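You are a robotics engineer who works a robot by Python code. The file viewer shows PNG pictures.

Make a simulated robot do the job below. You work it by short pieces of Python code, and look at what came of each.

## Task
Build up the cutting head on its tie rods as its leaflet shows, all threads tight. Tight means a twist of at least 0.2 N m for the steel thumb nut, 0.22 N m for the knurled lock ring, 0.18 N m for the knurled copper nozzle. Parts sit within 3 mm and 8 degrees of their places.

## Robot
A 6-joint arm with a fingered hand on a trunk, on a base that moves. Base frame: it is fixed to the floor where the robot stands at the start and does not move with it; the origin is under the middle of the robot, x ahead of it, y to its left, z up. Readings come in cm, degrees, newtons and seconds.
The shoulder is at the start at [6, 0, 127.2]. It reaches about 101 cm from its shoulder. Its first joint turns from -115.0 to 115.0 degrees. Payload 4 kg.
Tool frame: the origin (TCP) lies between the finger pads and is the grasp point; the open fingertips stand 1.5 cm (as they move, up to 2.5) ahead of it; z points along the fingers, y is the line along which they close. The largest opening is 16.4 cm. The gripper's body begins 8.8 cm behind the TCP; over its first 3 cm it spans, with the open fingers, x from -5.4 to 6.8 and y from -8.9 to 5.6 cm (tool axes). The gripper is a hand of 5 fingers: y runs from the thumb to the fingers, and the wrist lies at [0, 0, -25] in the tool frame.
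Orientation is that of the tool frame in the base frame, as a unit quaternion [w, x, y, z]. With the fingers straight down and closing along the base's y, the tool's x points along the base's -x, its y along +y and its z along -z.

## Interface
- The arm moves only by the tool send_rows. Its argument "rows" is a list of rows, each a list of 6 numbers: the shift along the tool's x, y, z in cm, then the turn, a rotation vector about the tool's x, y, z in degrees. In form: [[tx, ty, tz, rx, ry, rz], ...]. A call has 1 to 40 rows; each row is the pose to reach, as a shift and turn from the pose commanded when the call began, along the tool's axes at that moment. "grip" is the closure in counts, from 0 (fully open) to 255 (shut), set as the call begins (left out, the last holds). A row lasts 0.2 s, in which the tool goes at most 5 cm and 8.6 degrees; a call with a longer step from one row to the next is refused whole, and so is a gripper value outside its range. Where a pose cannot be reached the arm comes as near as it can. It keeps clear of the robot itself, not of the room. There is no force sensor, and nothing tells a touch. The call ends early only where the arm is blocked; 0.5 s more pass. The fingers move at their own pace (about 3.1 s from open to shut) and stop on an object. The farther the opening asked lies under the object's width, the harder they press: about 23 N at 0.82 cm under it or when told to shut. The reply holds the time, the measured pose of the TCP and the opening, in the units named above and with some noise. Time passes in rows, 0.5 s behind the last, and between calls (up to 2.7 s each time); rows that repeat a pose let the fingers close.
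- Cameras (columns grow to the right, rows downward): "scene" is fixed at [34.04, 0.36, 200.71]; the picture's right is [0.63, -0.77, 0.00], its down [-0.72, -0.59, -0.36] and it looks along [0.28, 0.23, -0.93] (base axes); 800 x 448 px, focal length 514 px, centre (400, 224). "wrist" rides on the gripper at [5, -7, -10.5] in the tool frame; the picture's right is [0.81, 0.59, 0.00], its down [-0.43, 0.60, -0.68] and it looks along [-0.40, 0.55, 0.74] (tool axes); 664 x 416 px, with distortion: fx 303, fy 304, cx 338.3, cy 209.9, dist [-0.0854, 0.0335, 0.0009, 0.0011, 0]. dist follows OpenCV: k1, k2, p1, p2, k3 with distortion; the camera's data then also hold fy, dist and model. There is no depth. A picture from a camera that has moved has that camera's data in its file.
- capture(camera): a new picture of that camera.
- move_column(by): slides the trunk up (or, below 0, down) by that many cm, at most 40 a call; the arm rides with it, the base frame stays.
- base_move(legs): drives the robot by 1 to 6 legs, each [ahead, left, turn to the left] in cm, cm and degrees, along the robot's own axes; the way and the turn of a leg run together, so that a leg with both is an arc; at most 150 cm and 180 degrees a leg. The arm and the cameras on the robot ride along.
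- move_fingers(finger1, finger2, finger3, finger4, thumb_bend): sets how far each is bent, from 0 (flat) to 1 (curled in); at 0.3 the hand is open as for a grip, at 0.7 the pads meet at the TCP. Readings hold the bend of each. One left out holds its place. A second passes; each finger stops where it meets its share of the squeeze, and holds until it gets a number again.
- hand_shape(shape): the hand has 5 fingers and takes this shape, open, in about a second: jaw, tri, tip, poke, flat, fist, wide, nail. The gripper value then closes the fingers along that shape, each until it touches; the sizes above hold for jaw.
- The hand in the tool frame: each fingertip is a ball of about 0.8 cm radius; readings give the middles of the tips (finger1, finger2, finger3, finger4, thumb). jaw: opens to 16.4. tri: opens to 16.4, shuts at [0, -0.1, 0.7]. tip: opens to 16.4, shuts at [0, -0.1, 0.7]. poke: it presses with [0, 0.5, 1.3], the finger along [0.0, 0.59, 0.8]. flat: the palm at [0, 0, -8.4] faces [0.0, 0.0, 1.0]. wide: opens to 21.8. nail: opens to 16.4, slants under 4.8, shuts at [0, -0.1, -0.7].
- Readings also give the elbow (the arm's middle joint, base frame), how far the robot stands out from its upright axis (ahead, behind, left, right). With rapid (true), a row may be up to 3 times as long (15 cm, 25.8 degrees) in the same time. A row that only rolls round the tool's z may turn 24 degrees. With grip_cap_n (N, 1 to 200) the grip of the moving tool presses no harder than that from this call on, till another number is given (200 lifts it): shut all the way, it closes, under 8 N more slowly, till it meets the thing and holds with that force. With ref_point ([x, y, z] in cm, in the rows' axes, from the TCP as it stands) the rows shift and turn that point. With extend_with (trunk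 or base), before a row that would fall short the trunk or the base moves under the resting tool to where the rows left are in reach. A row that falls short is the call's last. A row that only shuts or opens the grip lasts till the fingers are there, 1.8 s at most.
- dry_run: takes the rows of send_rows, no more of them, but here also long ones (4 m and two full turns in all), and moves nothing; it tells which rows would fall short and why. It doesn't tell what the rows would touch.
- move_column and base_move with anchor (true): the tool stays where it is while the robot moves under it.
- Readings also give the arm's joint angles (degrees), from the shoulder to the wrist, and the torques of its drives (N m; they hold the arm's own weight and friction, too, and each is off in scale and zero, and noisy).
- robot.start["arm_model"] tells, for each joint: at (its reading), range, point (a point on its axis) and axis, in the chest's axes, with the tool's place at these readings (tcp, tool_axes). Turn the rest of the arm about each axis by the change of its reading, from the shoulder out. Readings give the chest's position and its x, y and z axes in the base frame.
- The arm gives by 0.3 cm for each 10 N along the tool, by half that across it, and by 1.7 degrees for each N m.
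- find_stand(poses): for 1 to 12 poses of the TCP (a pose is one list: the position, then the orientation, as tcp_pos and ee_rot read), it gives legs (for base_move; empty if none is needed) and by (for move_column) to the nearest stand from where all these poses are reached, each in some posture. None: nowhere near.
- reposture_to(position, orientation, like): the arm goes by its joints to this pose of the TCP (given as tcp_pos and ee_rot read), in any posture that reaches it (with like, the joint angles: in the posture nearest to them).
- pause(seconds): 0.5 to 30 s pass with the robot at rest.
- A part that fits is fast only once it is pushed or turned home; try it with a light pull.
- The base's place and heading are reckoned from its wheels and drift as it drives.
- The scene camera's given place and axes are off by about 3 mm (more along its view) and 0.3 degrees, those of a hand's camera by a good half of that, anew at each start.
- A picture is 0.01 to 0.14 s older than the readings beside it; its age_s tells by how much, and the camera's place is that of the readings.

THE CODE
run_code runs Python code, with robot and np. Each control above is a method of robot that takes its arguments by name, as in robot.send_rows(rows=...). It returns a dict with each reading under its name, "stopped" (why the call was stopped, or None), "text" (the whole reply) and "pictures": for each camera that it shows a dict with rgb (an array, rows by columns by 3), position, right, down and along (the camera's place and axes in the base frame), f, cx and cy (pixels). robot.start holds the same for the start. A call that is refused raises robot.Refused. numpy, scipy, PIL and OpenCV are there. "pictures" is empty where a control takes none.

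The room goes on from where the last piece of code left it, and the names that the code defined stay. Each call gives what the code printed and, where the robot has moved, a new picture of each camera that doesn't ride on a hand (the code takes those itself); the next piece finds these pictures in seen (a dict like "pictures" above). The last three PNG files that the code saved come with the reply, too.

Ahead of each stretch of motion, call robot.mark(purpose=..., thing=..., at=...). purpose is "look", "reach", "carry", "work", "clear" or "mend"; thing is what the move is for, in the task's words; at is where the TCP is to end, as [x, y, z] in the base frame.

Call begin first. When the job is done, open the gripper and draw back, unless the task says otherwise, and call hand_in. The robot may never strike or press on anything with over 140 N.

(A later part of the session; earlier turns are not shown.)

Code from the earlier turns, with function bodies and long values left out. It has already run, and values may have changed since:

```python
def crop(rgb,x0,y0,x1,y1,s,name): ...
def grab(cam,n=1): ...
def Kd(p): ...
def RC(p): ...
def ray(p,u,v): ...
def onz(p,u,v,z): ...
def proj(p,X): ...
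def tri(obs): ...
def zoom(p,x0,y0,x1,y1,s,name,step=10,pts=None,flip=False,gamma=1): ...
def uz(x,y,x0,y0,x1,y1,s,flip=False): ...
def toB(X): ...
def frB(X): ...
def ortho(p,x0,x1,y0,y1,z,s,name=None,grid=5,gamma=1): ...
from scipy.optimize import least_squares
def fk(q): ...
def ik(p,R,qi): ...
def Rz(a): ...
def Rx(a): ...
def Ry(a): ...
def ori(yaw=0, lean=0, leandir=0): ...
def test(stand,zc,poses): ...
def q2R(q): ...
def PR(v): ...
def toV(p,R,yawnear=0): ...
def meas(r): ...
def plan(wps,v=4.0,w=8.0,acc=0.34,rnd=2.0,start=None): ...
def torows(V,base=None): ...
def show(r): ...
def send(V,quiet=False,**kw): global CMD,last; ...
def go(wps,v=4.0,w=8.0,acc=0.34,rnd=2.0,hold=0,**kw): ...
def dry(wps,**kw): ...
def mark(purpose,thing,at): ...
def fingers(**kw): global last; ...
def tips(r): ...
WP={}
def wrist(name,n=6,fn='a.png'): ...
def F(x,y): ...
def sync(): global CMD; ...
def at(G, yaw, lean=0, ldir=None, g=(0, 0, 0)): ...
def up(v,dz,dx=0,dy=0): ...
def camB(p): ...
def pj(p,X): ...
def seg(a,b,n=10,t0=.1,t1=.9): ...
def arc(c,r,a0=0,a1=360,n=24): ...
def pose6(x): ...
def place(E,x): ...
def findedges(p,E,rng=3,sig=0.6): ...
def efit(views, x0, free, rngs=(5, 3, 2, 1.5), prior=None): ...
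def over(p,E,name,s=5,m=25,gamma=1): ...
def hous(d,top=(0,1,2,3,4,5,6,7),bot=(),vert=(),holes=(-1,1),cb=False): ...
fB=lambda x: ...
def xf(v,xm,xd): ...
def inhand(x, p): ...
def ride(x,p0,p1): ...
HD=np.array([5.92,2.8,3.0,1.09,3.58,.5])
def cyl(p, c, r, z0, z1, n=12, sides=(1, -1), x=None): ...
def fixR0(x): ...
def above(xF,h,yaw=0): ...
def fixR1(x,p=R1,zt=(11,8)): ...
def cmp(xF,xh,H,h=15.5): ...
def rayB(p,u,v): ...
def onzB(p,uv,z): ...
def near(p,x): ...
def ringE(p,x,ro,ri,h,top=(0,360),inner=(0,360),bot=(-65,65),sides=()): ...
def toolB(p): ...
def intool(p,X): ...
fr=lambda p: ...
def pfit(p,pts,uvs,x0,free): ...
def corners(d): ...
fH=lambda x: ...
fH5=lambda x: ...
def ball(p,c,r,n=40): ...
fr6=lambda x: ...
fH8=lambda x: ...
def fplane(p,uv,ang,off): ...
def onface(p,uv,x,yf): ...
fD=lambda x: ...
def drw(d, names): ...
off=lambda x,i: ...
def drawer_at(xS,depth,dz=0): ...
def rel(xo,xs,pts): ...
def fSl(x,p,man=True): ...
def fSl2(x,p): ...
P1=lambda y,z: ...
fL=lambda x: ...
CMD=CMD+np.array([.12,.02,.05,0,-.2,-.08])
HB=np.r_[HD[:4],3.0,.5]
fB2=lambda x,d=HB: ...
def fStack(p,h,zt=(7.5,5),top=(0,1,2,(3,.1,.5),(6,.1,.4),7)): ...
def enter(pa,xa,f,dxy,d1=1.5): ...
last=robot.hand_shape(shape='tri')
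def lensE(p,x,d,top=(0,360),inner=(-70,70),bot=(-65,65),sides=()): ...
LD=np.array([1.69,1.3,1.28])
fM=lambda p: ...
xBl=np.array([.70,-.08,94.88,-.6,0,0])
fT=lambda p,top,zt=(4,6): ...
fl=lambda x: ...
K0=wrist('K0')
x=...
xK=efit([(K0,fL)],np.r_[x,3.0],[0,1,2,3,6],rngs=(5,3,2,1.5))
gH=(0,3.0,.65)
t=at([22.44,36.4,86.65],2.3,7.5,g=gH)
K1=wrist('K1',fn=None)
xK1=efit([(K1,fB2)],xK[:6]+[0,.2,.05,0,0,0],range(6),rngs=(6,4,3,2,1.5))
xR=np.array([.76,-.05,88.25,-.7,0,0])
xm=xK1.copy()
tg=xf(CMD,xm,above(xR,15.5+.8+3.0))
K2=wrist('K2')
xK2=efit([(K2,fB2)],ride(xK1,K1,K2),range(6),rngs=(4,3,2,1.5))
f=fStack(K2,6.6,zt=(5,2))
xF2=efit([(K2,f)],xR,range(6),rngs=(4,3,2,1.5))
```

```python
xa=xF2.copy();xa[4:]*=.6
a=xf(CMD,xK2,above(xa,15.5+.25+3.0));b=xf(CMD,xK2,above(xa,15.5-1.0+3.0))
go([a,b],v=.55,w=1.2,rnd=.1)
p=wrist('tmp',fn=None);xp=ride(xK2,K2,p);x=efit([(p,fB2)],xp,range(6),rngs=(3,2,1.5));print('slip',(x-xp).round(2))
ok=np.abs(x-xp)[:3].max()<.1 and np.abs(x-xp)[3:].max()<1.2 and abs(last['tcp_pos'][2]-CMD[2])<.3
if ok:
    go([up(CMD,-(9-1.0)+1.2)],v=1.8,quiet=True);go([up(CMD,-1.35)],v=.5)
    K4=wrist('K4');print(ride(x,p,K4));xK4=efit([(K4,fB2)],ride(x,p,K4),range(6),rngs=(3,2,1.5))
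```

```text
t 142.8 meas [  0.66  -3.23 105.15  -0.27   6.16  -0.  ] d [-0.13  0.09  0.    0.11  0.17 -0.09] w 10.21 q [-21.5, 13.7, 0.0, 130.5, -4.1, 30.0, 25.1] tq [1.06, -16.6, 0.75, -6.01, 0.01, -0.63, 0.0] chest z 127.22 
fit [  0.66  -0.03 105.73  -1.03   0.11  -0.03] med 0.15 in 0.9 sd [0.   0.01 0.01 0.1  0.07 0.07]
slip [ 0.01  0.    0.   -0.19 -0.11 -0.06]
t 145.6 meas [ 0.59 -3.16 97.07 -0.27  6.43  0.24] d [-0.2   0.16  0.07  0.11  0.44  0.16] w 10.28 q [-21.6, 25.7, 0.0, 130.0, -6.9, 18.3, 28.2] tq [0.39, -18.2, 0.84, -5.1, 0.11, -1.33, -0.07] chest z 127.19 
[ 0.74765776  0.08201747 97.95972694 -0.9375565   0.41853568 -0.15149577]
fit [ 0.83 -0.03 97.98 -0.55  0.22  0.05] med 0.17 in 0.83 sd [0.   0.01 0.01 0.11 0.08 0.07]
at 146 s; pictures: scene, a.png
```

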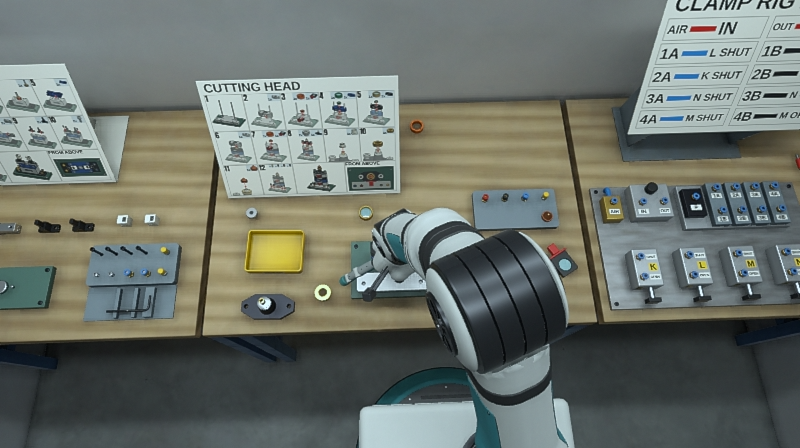

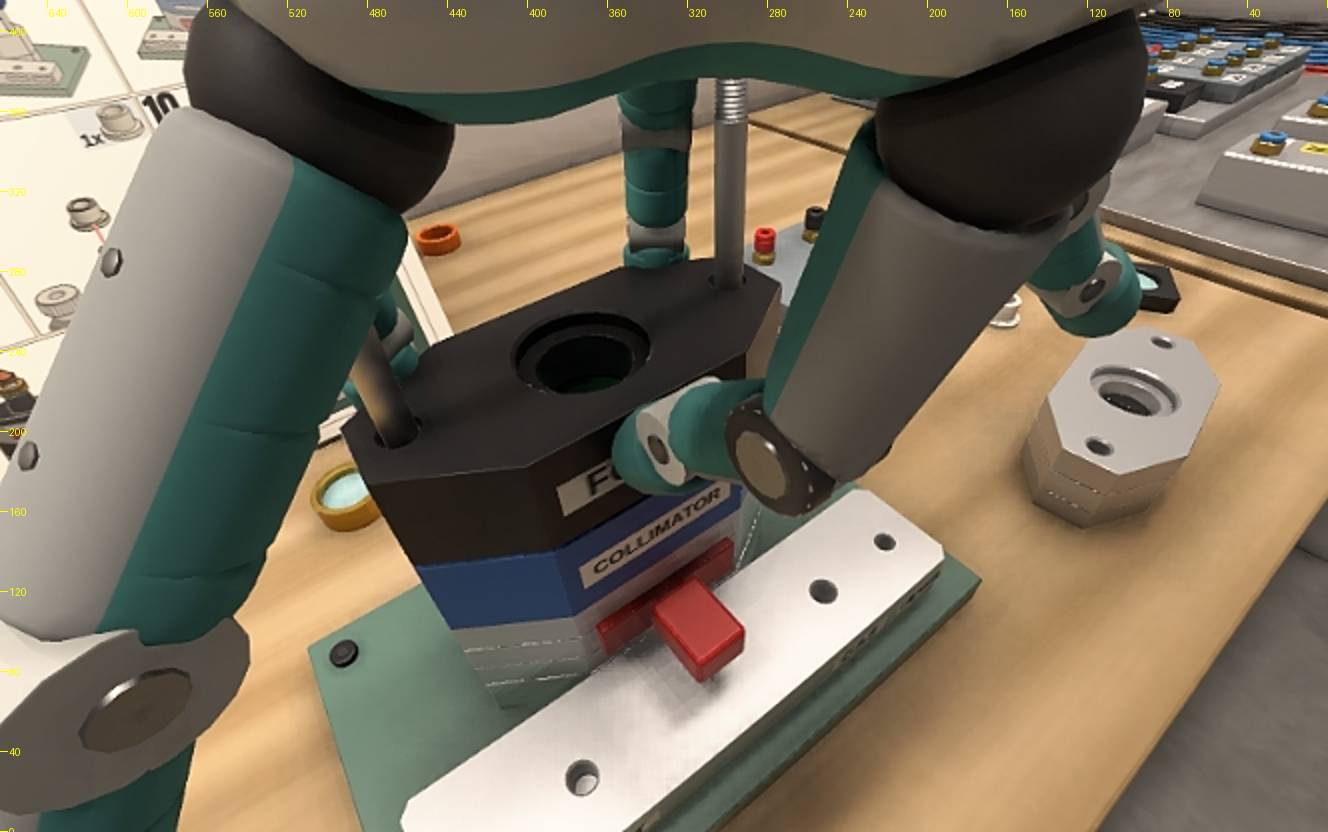

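```python
go([up(CMD,-.1,.08,-.1)],v=.5)
mark('clear','black focus housing',up(CMD,10))
last=robot.hand_shape(shape='tri');tips(last)
K5=wrist('K5',fn=None);zoom(K5,260,70,510,300,5,'b.png',flip=True,gamma=.6)
fk_=lambda x:place(hous(HB,top=(0,1,2,3,5,(7,.3,.9)),holes=(),vert=(1,)),x)
xk5=efit([(K5,fk_)],xK4,range(6),rngs=(4,3,2,1.5))
xb5=efit([(K5,lambda x:np.r_[place(hous(HB,top=(),holes=(),vert=(0,1),bot=(0,1)),x),place(np.r_[arc([-4.8,-5.2,-6.6],.46,n=12),arc([4.8,-5.2,-6.6],.46,n=12),arc([8,-5.2,-6.6],.37,n=12)],x)])],xBl+[.08,0,0,0,0,0],[0,1,2,3],rngs=(4,3,2,1.5))
go([up(CMD,10)],v=3.5)
mark('reach','gold lens',[-6.5,12.9,86.9])
go([[-3,7,107.5,0,2,0],[-6.5,12.9,104,0,0,0],[-6.5,12.9,93,0,0,0]],v=3.5,grip=165);tips(last)
N0=wrist('N0')
```

```text
t 146.4 meas [ 0.6  -3.4  97.07 -0.27  6.58  0.19] d [-0.27  0.02  0.17  0.11  0.59  0.1 ] w 10.33 q [-21.6, 25.7, 0.0, 130.4, -7.1, 17.9, 28.3] tq [1.44, -16.11, 0.79, -4.5, 0.11, -0.64, -0.06] chest z 127.18 
bend [0.07, 0.37, 0.37, 0.0, 0.73] r [11.65  7.39  7.56 12.   -0.14] z [-0.91  1.11  1.15 -1.21 -0.04] lat [-0.07 -0.11  0.01  0.03 -0.03] w 8.18
fit [ 0.8  -0.12 97.81 -0.71  0.26 -0.06] med 0.07 in 0.99 sd [0.   0.01 0.01 0.13 0.09 0.1 ]
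fit [ 0.79 -0.2  94.92 -0.76  0.    0.  ] med 0.13 in 0.95 sd [0.   0.01 0.01 0.05]
t 150.5 meas [  0.78  -3.22 106.7   -0.27   6.07   0.21] d [-0.09  0.2  -0.2   0.11  0.08  0.12] w 16.32 q [-21.2, 11.4, 0.0, 130.3, -3.8, 32.4, 24.4] tq [1.4, -13.91, 0.78, -5.37, 0.07, -0.24, -0.07] chest z 127.1 
t 153.2 meas [-6.64 12.97 92.95  0.19  0.27  0.25] d [-0.14  0.07 -0.05  0.19  0.27  0.25] w 5.79 q [-21.4, 51.0, 0.0, 88.6, 0.3, 40.0, 20.7] tq [1.69, -25.58, 0.78, -5.42, 0.1, -0.01, -0.05] chest z 127.09 
bend [0.0, 0.57, 0.57, 0.0, 0.55] r [11.71  3.41  3.56 11.9   3.67] z [-1.11  0.63  0.55 -1.13  0.59] lat [-0.11  0.01 -0.08 -0.02  0.01] w 5.79
at 153 s; pictures: scene, b.png, a.png
```

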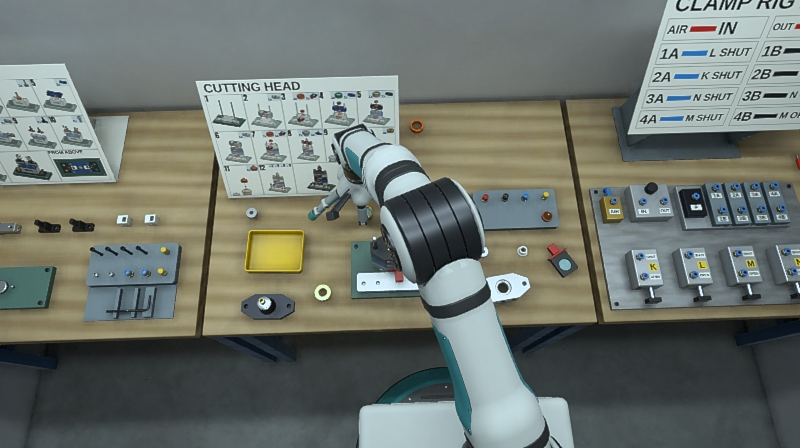

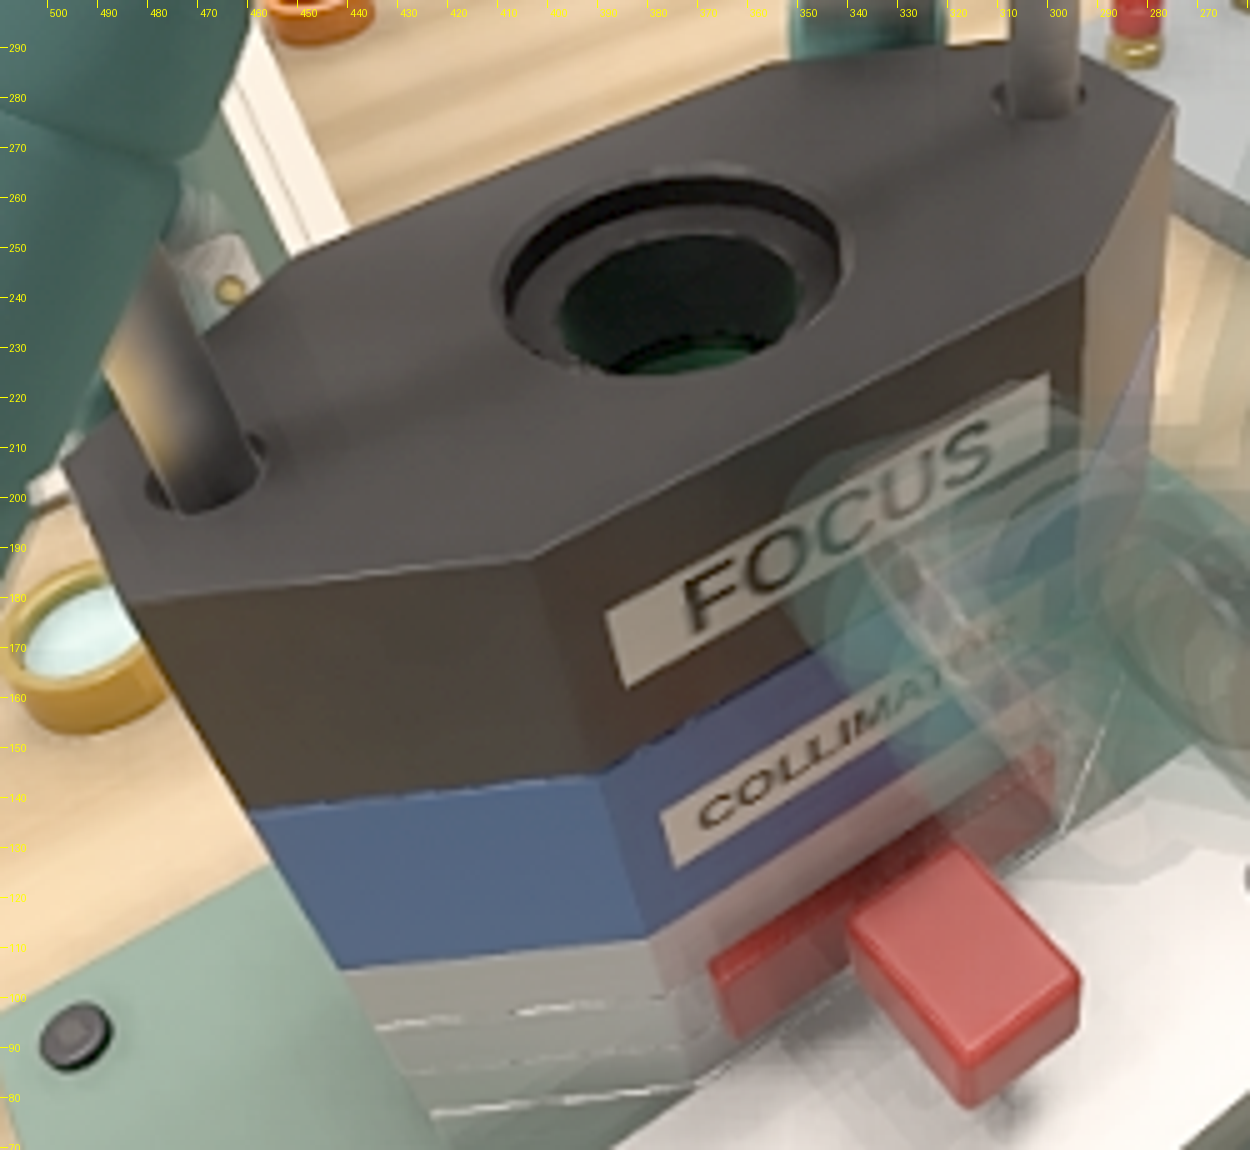

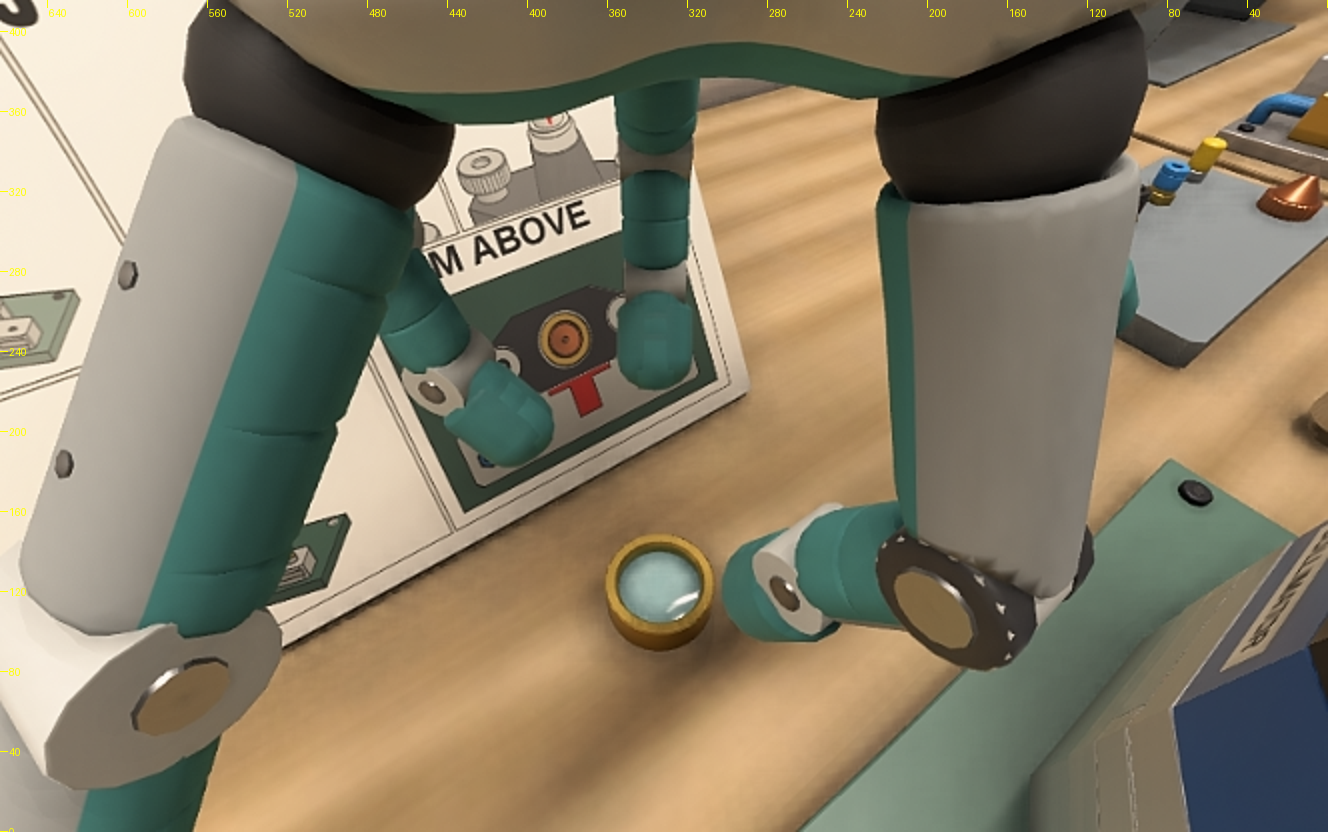

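```python
c=onzB(N0,F(659,584),86.2)
xg0=efit([(N0,lambda x:lensE(N0,x,LD))],[*c,0,0,0],[0,1],rngs=(3,2,1.5))
efit([(N0,lambda x:lensE(N0,x,x[6:]))],np.r_[xg0,LD],[0,1,6,7,8],rngs=(2,1.5))
t=np.array([xg0[0],xg0[1]-.1,87.0,0,0,0])-np.array([-.1,.05,-.03,.1,.25,.2])
go([up(t,2.5),t],v=2.5,grip_cap_n=9)
N1=wrist('N1',fn=None)
x=efit([(N1,lambda x:lensE(N1,x,LD))],xg0,[0,1,2],rngs=(4,3,2,1.5));print(intool(N1,x[:3]))
```

```text
fit [-6.68 12.77 86.2   0.    0.    0.  ] med 0.18 in 0.92 sd [0. 0.]
fit [-6.68 12.77 86.2   0.    0.    0.    1.67  1.29  1.35] med 0.18 in 1.0 sd [0.01 0.01 0.   0.01 0.03]
t 154.7 meas [-6.64 12.8  87.01  0.19  0.09 -0.21] d [-0.06  0.18 -0.02  0.29  0.34 -0.01] w 5.93 q [-21.7, 58.1, 0.0, 85.9, -0.4, 36.0, 21.6] tq [1.54, -26.64, 0.7, -4.81, 0.07, -0.17, -0.09] chest z 127.09 
fit [-6.54 12.81 86.18  0.    0.    0.  ] med 0.22 in 0.92 sd [0.01 0.01 0.03]
[-0.00111101  0.29661382  0.82339983]
at 155 s; pictures: scene
```

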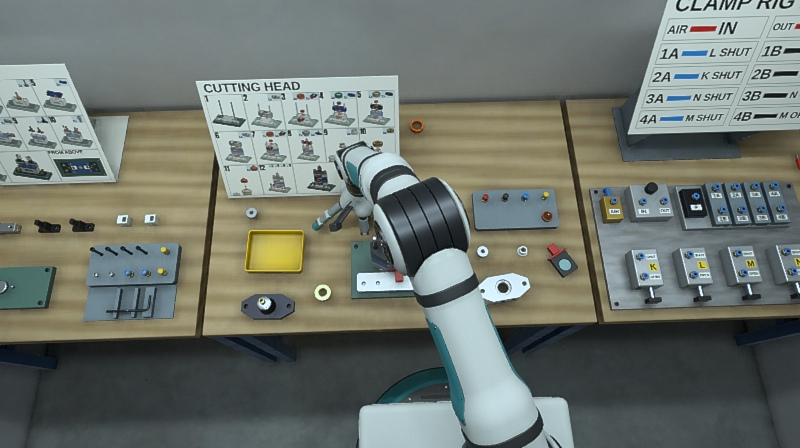

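```python
go([up(CMD,-.13,0,.08)],v=1,quiet=True)
send([CMD]*4,grip=255);tips(last)
N2=wrist('N2',fn=None)
xg2=efit([(N2,fM(N2))],x,[0,1,2],rngs=(4,3,2,1.5));print(intool(N2,xg2[:3]))
xg2[3]=CMD[3]
xBk=np.array([.79,-.1,97.86,-.7,0,0])
if 2.5<last['grip_width']<3.4:
    tg=xf(CMD,xg2,above(xBk,1.28+.9));print(tg)
    mark('carry','gold lens',up(tg,-1.2))
    go([up(CMD,16,0,-.5),[-4,8,107.5,0,0,0],up(tg,7),tg],v=3.5,rnd=1.5);tips(last)
    N3=wrist('N3')
    xg3=efit([(N3,fM(N3))],ride(xg2,N2,N3),[0,1,2],rngs=(3,2,1.5));print(intool(N3,xg3[:3]))
    f=fT(N3,(0,(1,.05,.3),(3,.2,.9),(4,.2,.6),(6,.05,.4),7),zt=(3.5,3.5))
    xk3=efit([(N3,f)],xBk,[0,1,2,3],rngs=(4,3,2,1.5))
    over(N3,np.r_[f(xk3),fM(N3)(xg3),place(arc([0,0,0],1.82,150,290),xk3)],'b.png',s=6,m=10,gamma=.7)
    print(rel(xg3,xk3,[[0,0,-1.28]]))
    T=np.array(last['fingertips'])[[1,2,4],:2];s=least_squares(lambda c:np.linalg.norm(T-c[:2],axis=1)-c[2],[0,0,2]);print(s.x)
```

```text
t 157.6 meas [-6.64 12.82 86.74  0.19  0.04 -0.36] d [-0.07  0.12 -0.16  0.29  0.29 -0.16] w 3.09 q [-21.6, 58.3, 0.0, 85.6, -0.4, 36.0, 21.6] tq [1.21, -27.03, 0.77, -5.03, 0.08, -0.07, -0.04] chest z 127.09 
bend [0.17, 0.63, 0.62, 0.18, 0.62] r [10.57  2.24  2.4  10.51  2.16] z [-0.11  0.57  0.65 -0.08  0.58] lat [-0.06 -0.06  0.01  0.09  0.07] w 3.09
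fit [-6.4  12.73 86.25  0.    0.    0.  ] med 0.29 in 0.89 sd [0.01 0.02 0.03]
[-0.05280202  0.12063048  0.59618088]
[  0.61414372  -0.12667328 100.68880851  -0.7         -0.25208065  -0.19737109]
t 160.6 meas [  0.63  -0.1  100.58  -0.84  -0.1   -0.05] d [ 0.02  0.02 -0.11 -0.14  0.15  0.15] w 2.91 q [-18.8, 26.0, 0.0, 120.4, -0.1, 33.7, 19.5] tq [1.15, -19.25, 0.78, -4.66, -0.02, -0.15, 0.01] chest z 127.25 
bend [0.27, 0.63, 0.62, 0.27, 0.63] r [9.4  2.23 2.4  9.42 2.15] z [0.48 0.64 0.65 0.48 0.73] lat [-0.02  0.01  0.01  0.   -0.02] w 2.91
fit [  0.73  -0.25 100.1   -0.97  -0.3    0.08] med 0.33 in 0.71 sd [0.01 0.02 0.03]
[0.00758161 0.04859373 0.54035058]
fit [ 0.74 -0.11 97.86 -1.06  0.    0.  ] med 0.19 in 0.98 sd [0.   0.   0.01 0.05]
[[-0.01 -0.14  0.97]]
[-0.13837965  0.091049    2.24663854]
at 161 s; pictures: scene, a.png, b.png
```

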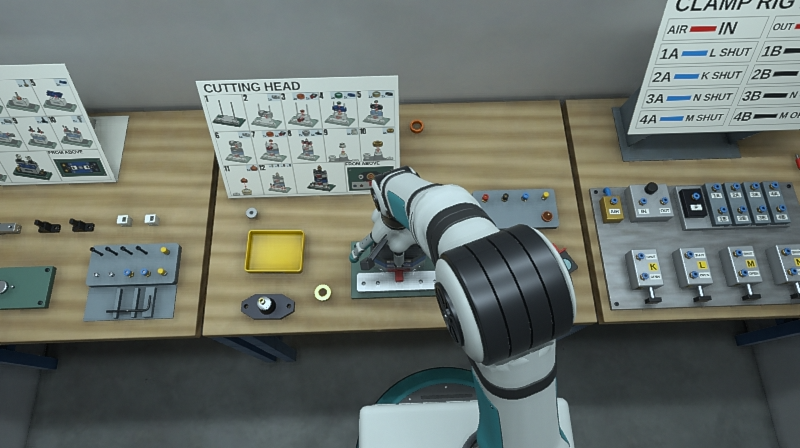

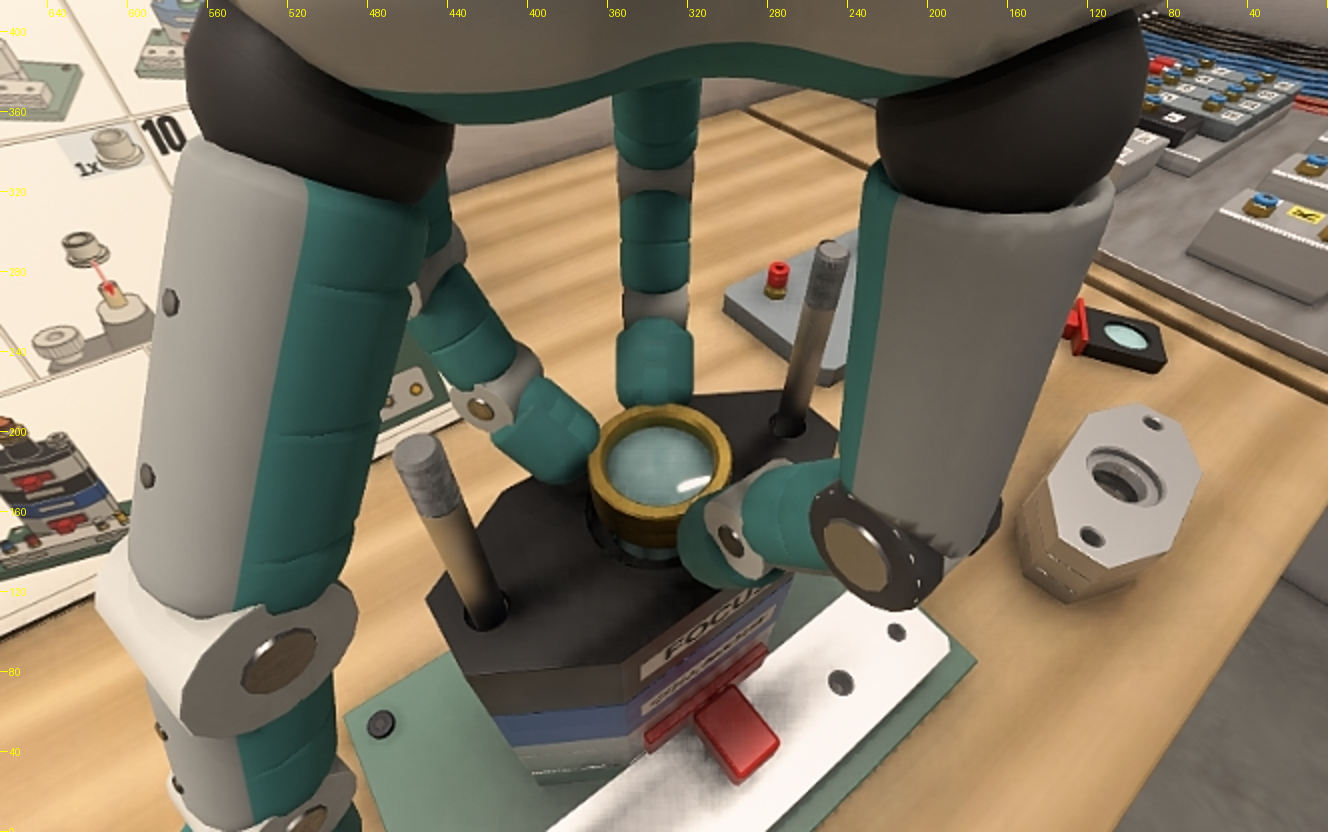

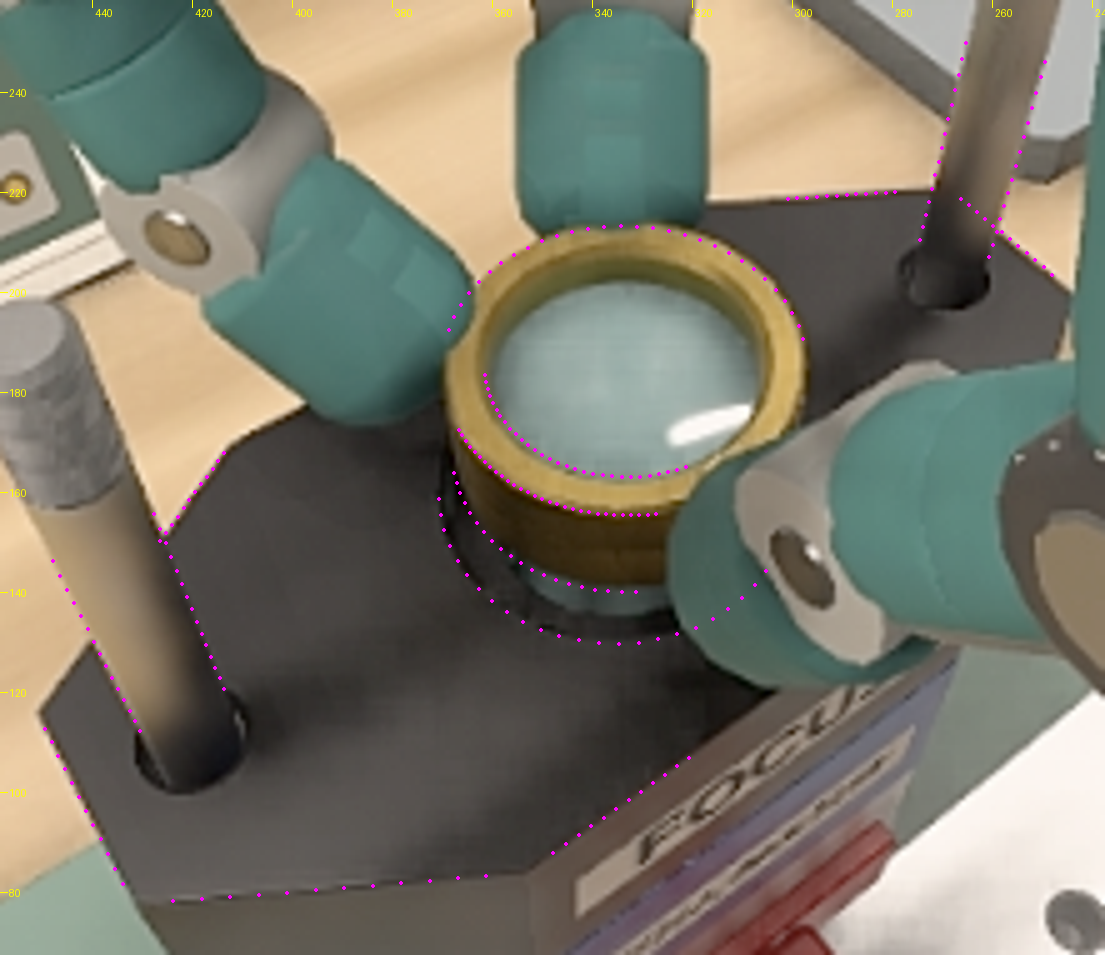

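```python
def held(p,v):
    t,R=toolB(p);return np.r_[t+R@np.array(v),0,0,0]
go([up(CMD,-.3,-.06,.03),up(CMD,-1.0,-.06,.03)],v=.5,rnd=.1);tips(last)
N4=wrist('N4',fn=None)
f=fT(N4,(0,(1,.05,.3),(3,.2,.9),(4,.3,.6),(6,.05,.4),7),zt=(3.5,3.5))
xk4=efit([(N4,f)],xk3,[0,1,2,3],rngs=(4,3,2,1.5))
print(rel(held(N4,[-.08,.16,.7]),xk4,[[0,0,-1.28]]))
zoom(N4,285,125,385,220,10,'b.png',flip=True,gamma=.5,pts=pj(N4,place(arc([0,0,0],1.82,150,290,12),xk4)[:,:3]))
```

```text
t 161.7 meas [ 0.58 -0.03 99.59 -0.84 -0.06 -0.15] d [ 0.02  0.07 -0.1  -0.14  0.19  0.05] w 2.91 q [-18.9, 27.4, 0.0, 120.1, -0.1, 32.6, 19.6] tq [1.16, -18.88, 0.74, -4.33, 0.16, -0.05, -0.05] chest z 127.25 
bend [0.27, 0.63, 0.62, 0.27, 0.63] r [9.4  2.13 2.4  9.42 2.15] z [0.48 0.66 0.65 0.48 0.73] lat [-0.02  0.04  0.01  0.   -0.02] w 2.91
fit [ 0.66 -0.14 97.86 -1.05  0.    0.  ] med 0.2 in 0.97 sd [0.   0.   0.01 0.05]
[[-0.08  0.02 -0.16]]
at 162 s; pictures: scene, b.png
```

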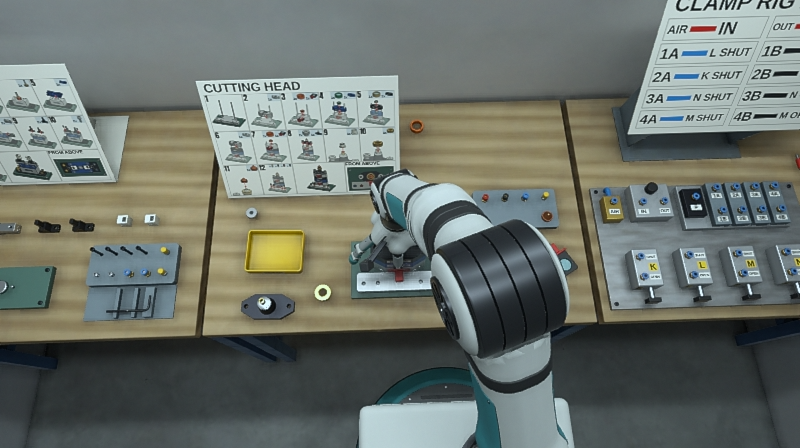

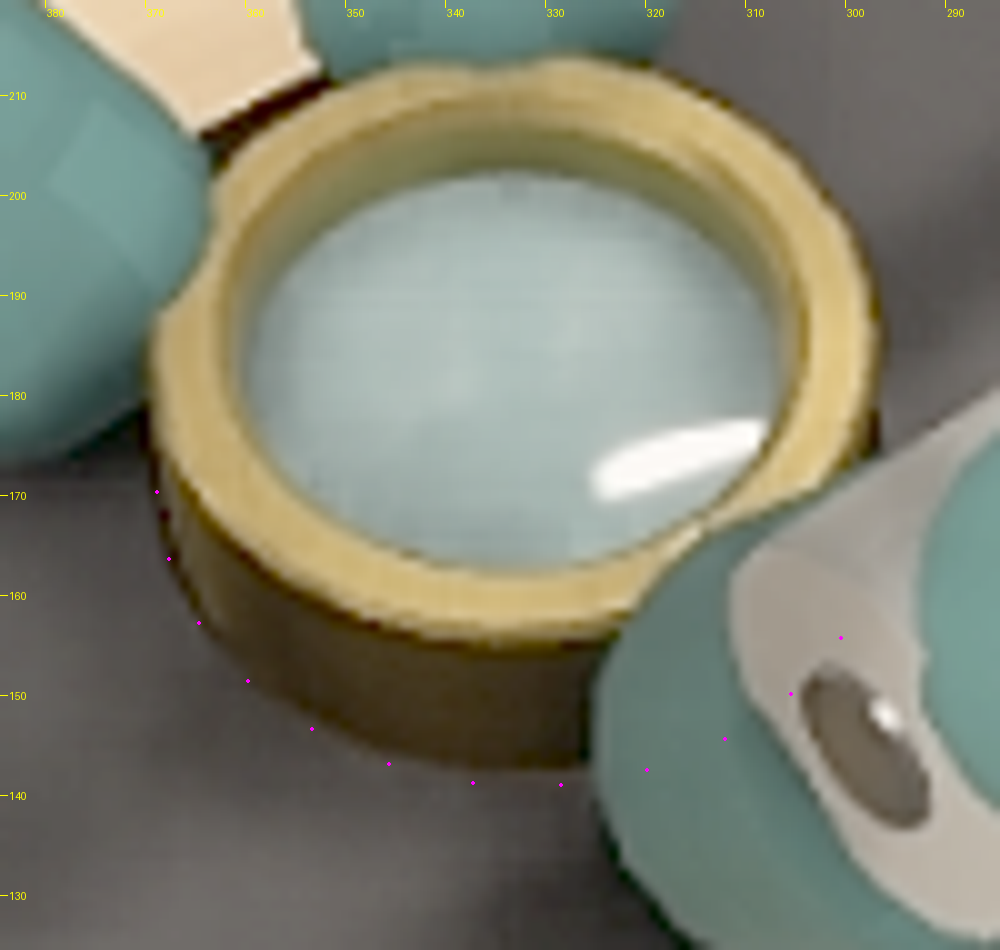

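```python
go([up(CMD,-.15,.04,0)],v=.4)
mark('clear','gold lens',up(CMD,8))
send([CMD],grip=170);tips(last)
N5=wrist('N5',fn=None)
f=fT(N5,(0,(1,.05,.3),(3,.2,.9),(4,.3,.6),7),zt=(3.5,3.5))
xk5=efit([(N5,f)],xk4,[0,1,2,3],rngs=(4,3,2,1.5))
fl=lambda x:lensE(N5,x,LD,top=(-150,250),inner=(-80,50),bot=None)
x=efit([(N5,fl)],above(xk5,.86),[0,1,2,4,5],rngs=(3,2,1.5));print(rel(x,xk5,[[0,0,0]]))
zoom(N5,285,125,385,220,10,'b.png',flip=True,gamma=.5,pts=pj(N5,fl(above(xk5,.86))[:,:3]))
```

```text
t 162.6 meas [ 0.6  -0.02 99.54 -0.69 -0.21 -0.09] d [0.   0.08 0.   0.01 0.04 0.1 ] w 2.98 q [-18.9, 27.5, 0.0, 120.1, -0.1, 32.5, 19.4] tq [1.22, -16.5, 0.79, -4.13, 0.1, -0.2, -0.04] chest z 127.25 
t 164.9 meas [ 0.58  0.22 99.41 -0.84 -0.16 -0.2 ] d [-0.01  0.32 -0.13 -0.14  0.09 -0.  ] w 5.6 q [-18.9, 27.7, 0.0, 120.1, -0.2, 32.3, 19.6] tq [1.22, -18.14, 0.76, -3.61, 0.13, 0.44, 0.02] chest z 127.25 
bend [0.03, 0.56, 0.56, 0.0, 0.56] r [11.67  3.65  3.68 11.64  3.43] z [-0.83  0.7   0.7  -0.89  0.62] lat [-0.1  -0.1   0.04 -0.04  0.01] w 5.6
fit [ 0.77 -0.09 97.78 -0.51  0.    0.  ] med 0.14 in 0.92 sd [0.   0.   0.01 0.05]
fit [ 0.69 -0.12 98.8  -0.51 -0.38 -2.1 ] med 0.14 in 0.87 sd [0.02 0.02 0.04 0.38 0.38]
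[[-0.08 -0.03  1.02]]
at 165 s; pictures: scene, b.png
```

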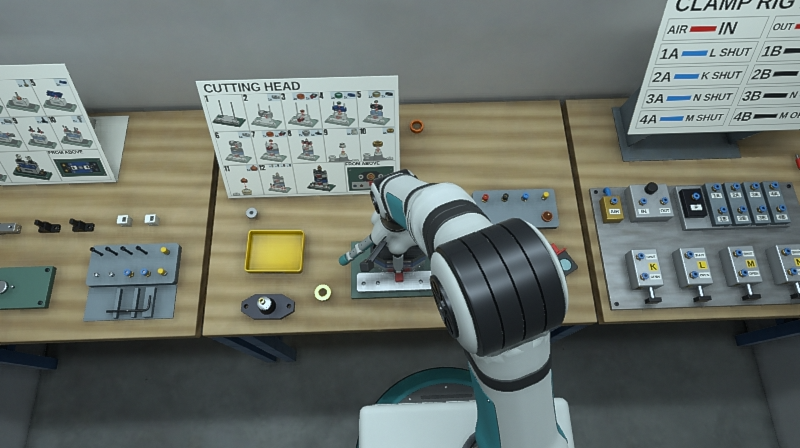

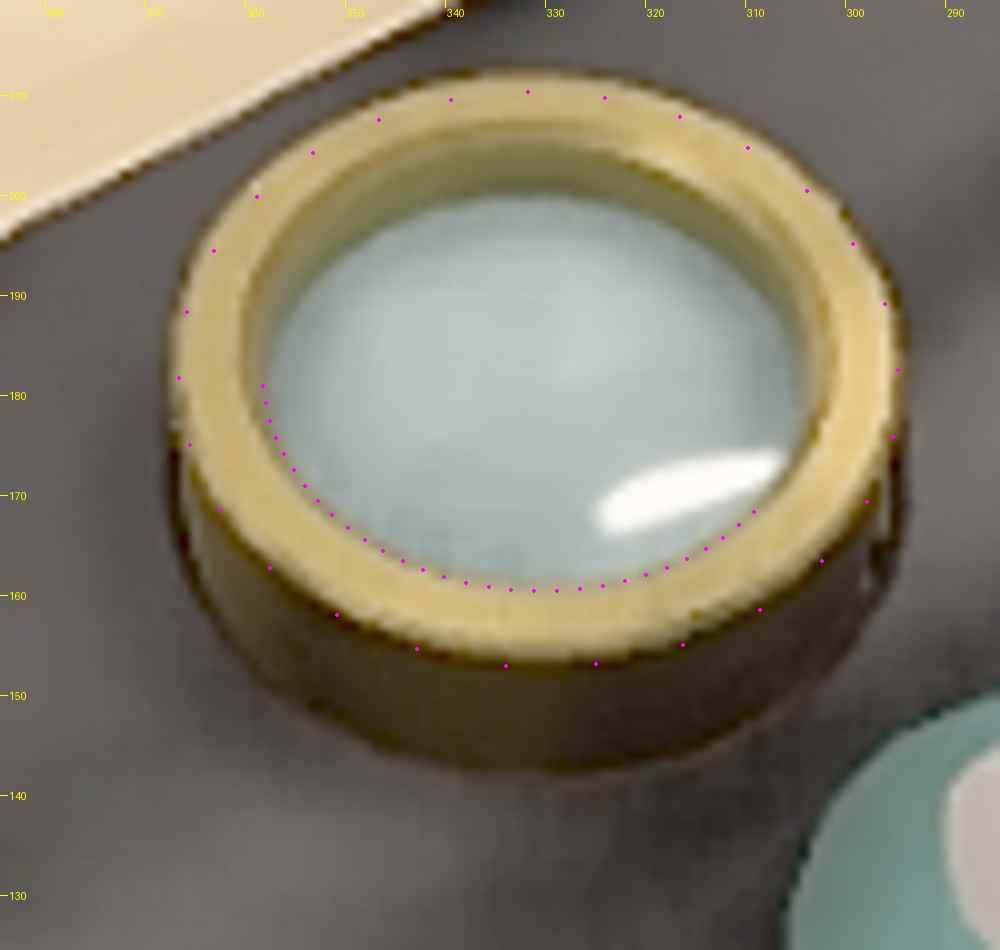

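```python
go([up(CMD,8)],v=3.5,quiet=True,grip_cap_n=200)
mark('reach','second silver window housing',[23.9,-6.9,88.5])
go([[14,-5,107.5,4,0,0],[23.9,-7.2,104,8,0,0],[23.9,-7.2,96,8,0,0]],v=4,grip=105);tips(last)
A0=wrist('A0')
```

```text
t 169.0 meas [23.97 -7.38 95.77  8.    0.15  0.21] d [ 0.07 -0.18 -0.23 -0.    0.15  0.21] w 9.58 q [14.4, 25.1, 0.0, 134.7, 1.0, 20.1, -23.6] tq [1.04, -16.44, 0.67, -3.14, -0.03, -0.11, 0.03] chest z 127.08 
bend [0.01, 0.47, 0.46, 0.0, 0.47] r [11.67  5.58  5.52 11.64  5.63] z [-0.83  0.65  0.62 -0.89  0.58] lat [-0.1   0.01 -0.07 -0.04 -0.05] w 9.58
at 169 s; pictures: scene, a.png
```

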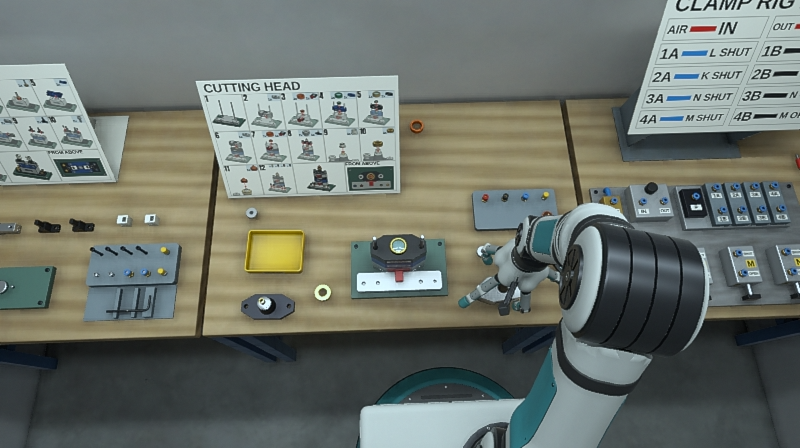

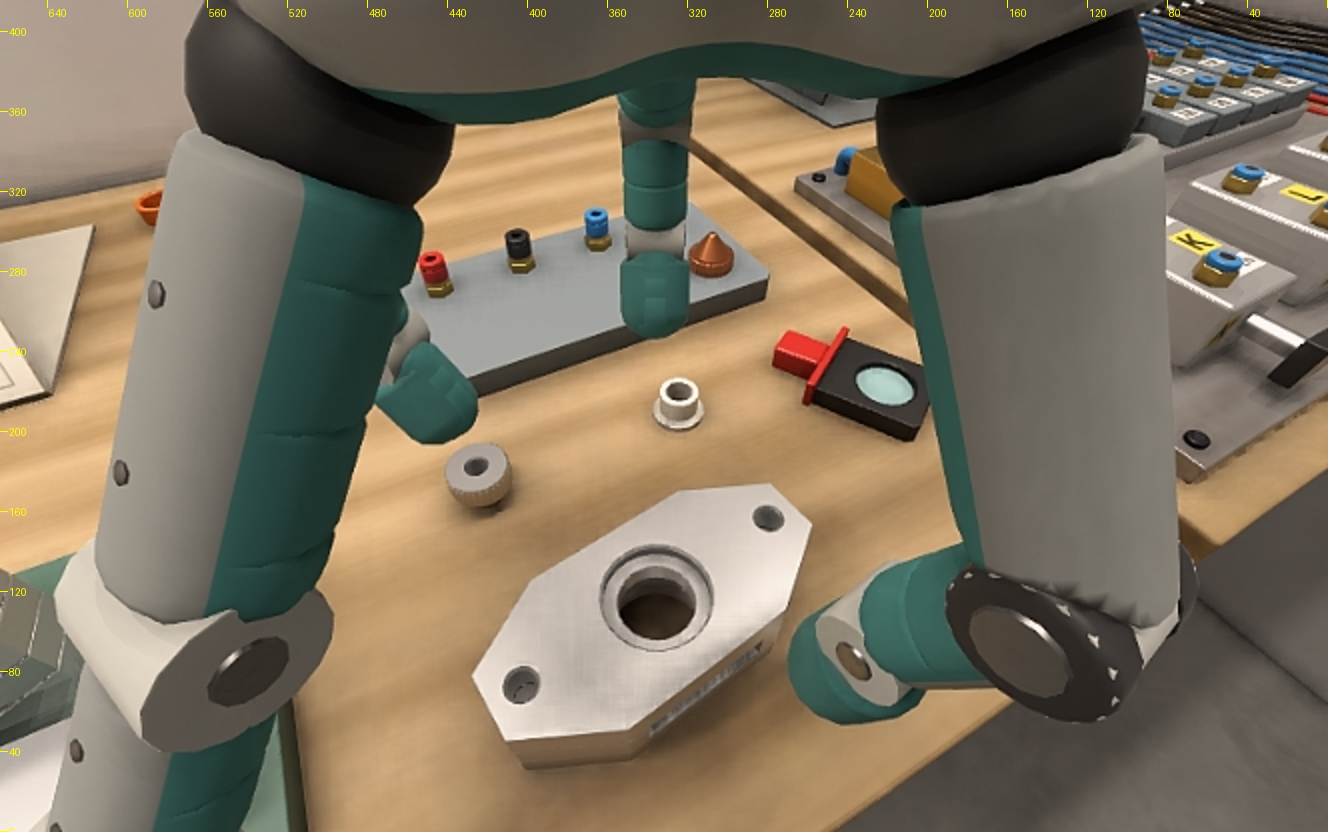

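```python
import inspect
print(CMD)
print(corners(HD))
```

```text
[23.9 -7.2 96.   8.   0.   0. ]
[[-5.92 -1.09  0.  ]
 [-3.   -2.8   0.  ]
 [ 3.   -2.8   0.  ]
 [ 5.92 -1.09  0.  ]
 [ 5.92  1.09  0.  ]
 [ 3.    2.8   0.  ]
 [-3.    2.8   0.  ]
 [-5.92  1.09  0.  ]]
at 169 s; pictures: none, as the robot has not moved
```

```python
c=corners(HD)
xA=pfit(A0,[c[0],c[1],c[3],c[4],c[5],c[6],c[7],[-4.8,0,0],[4.8,0,0]],[F(508,740),F(631,729),F(812,524),F(770,485),F(678,491),F(532,579),F(473,676),F(521,684),F(768,518)],[23.9,-7.3,88.5,8,0,0],[0,1,2,3])
over(A0,place(hous(HD,bot=(0,1,7),vert=(0,1,7)),xA),'b.png')
```

```text
pfit [24.   -7.46 88.34  7.93  0.    0.  ] 1.47
at 169 s; pictures: b.png
```

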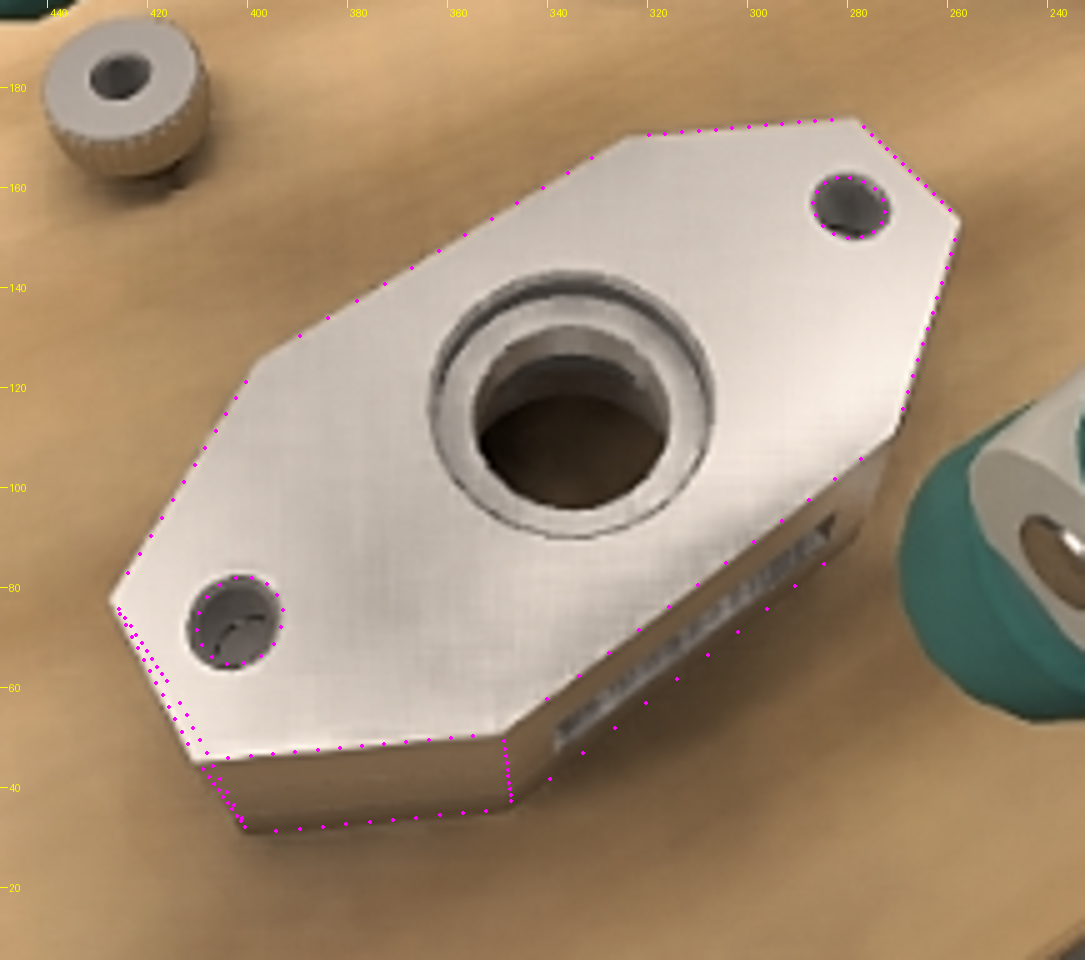

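```python
fA=lambda x:place(hous(HD,bot=(0,),vert=(1,),holes=()),x)
xA=efit([(A0,fA)],xA,[0,1,2,3],rngs=(3,2,1.5))
xA6=efit([(A0,fA)],xA,range(6),rngs=(3,2,1.5))
zoom(A0,0,0,664,416,2,'a.png',step=40,flip=True)
S=grab('scene',4)
ortho(S,-45,55,-20,45,85,12,'b.png')
print(list(WP.keys()))
print(last['text'])
```

```text
fit [23.97 -7.49 88.38  7.92  0.    0.  ] med 0.07 in 1.0 sd [0.   0.   0.01 0.05]
fit [23.97 -7.49 88.41  8.01 -0.38  0.21] med 0.08 in 1.0 sd [0.   0.   0.01 0.08 0.12 0.17]
['W1', 'B0', 'B1', 'B2', 'B3', 'R0', 'R1', 'R2', 'R3', 'R4', 'R5', 'R6', 'G0', 'G1', 'G2', 'G3', 'G4', 'G5', 'G6', 'G7', 'G8', 'G9', 'G10', 'D0', 'D1', 'D2', 'D3', 'D4', 'D5', 'D6', 'D7', 'D8', 'D9', 'D10', 'D11', 'D12', 'D13', 'L0', 'L1', 'L2', 'L3', 'tmp', 'L4', 'L5', 'M0', 'M1', 'M2', 'M3', 'M4', 'M5', 'M6', 'K0', 'K1', 'K2', 'K4', 'K5', 'N0', 'N1', 'N2', 'N3', 'N4', 'N5', 'A0']
clock: 169.0
tcp_pos: [70.41, -0.53, 95.77]
ee_rot: [-0.001, 0.347, 0.938, 0.002]
grip_width: 9.58
shape: tri
bend: [0.01, 0.47, 0.46, 0.0, 0.47]
fingertips: [[11.13, -3.51, -0.83], [3.29, 4.51, 0.65], [-3.3, 4.42, 0.62], [-11.06, -3.64, -0.89], [0.05, -5.63, 0.58]]
joint angles: [14.4, 25.1, 0.0, 134.7, 1.0, 20.1, -23.6]
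joint torques: [1.04, -16.44, 0.67, -3.14, -0.03, -0.11, 0.03]
elbow: [54.68, -8.43, 157.52]
joints allow a turn about the tool's z of: [190.0, -150.0]
trunk travel left (down, up): [-80.0, 19.0]
robot x, y, heading: [33.59, -20.78, 41.4]
stands out: [49.2, 33.4, 30.8, 30.8]
chest position: [33.82, -20.82, 127.08]
chest axes: [[0.7528, 0.6583, -0.0011], [-0.6583, 0.7528, -0.0005], [0.0005, 0.0011, 1.0]]
at 169 s; pictures: a.png, b.png
```

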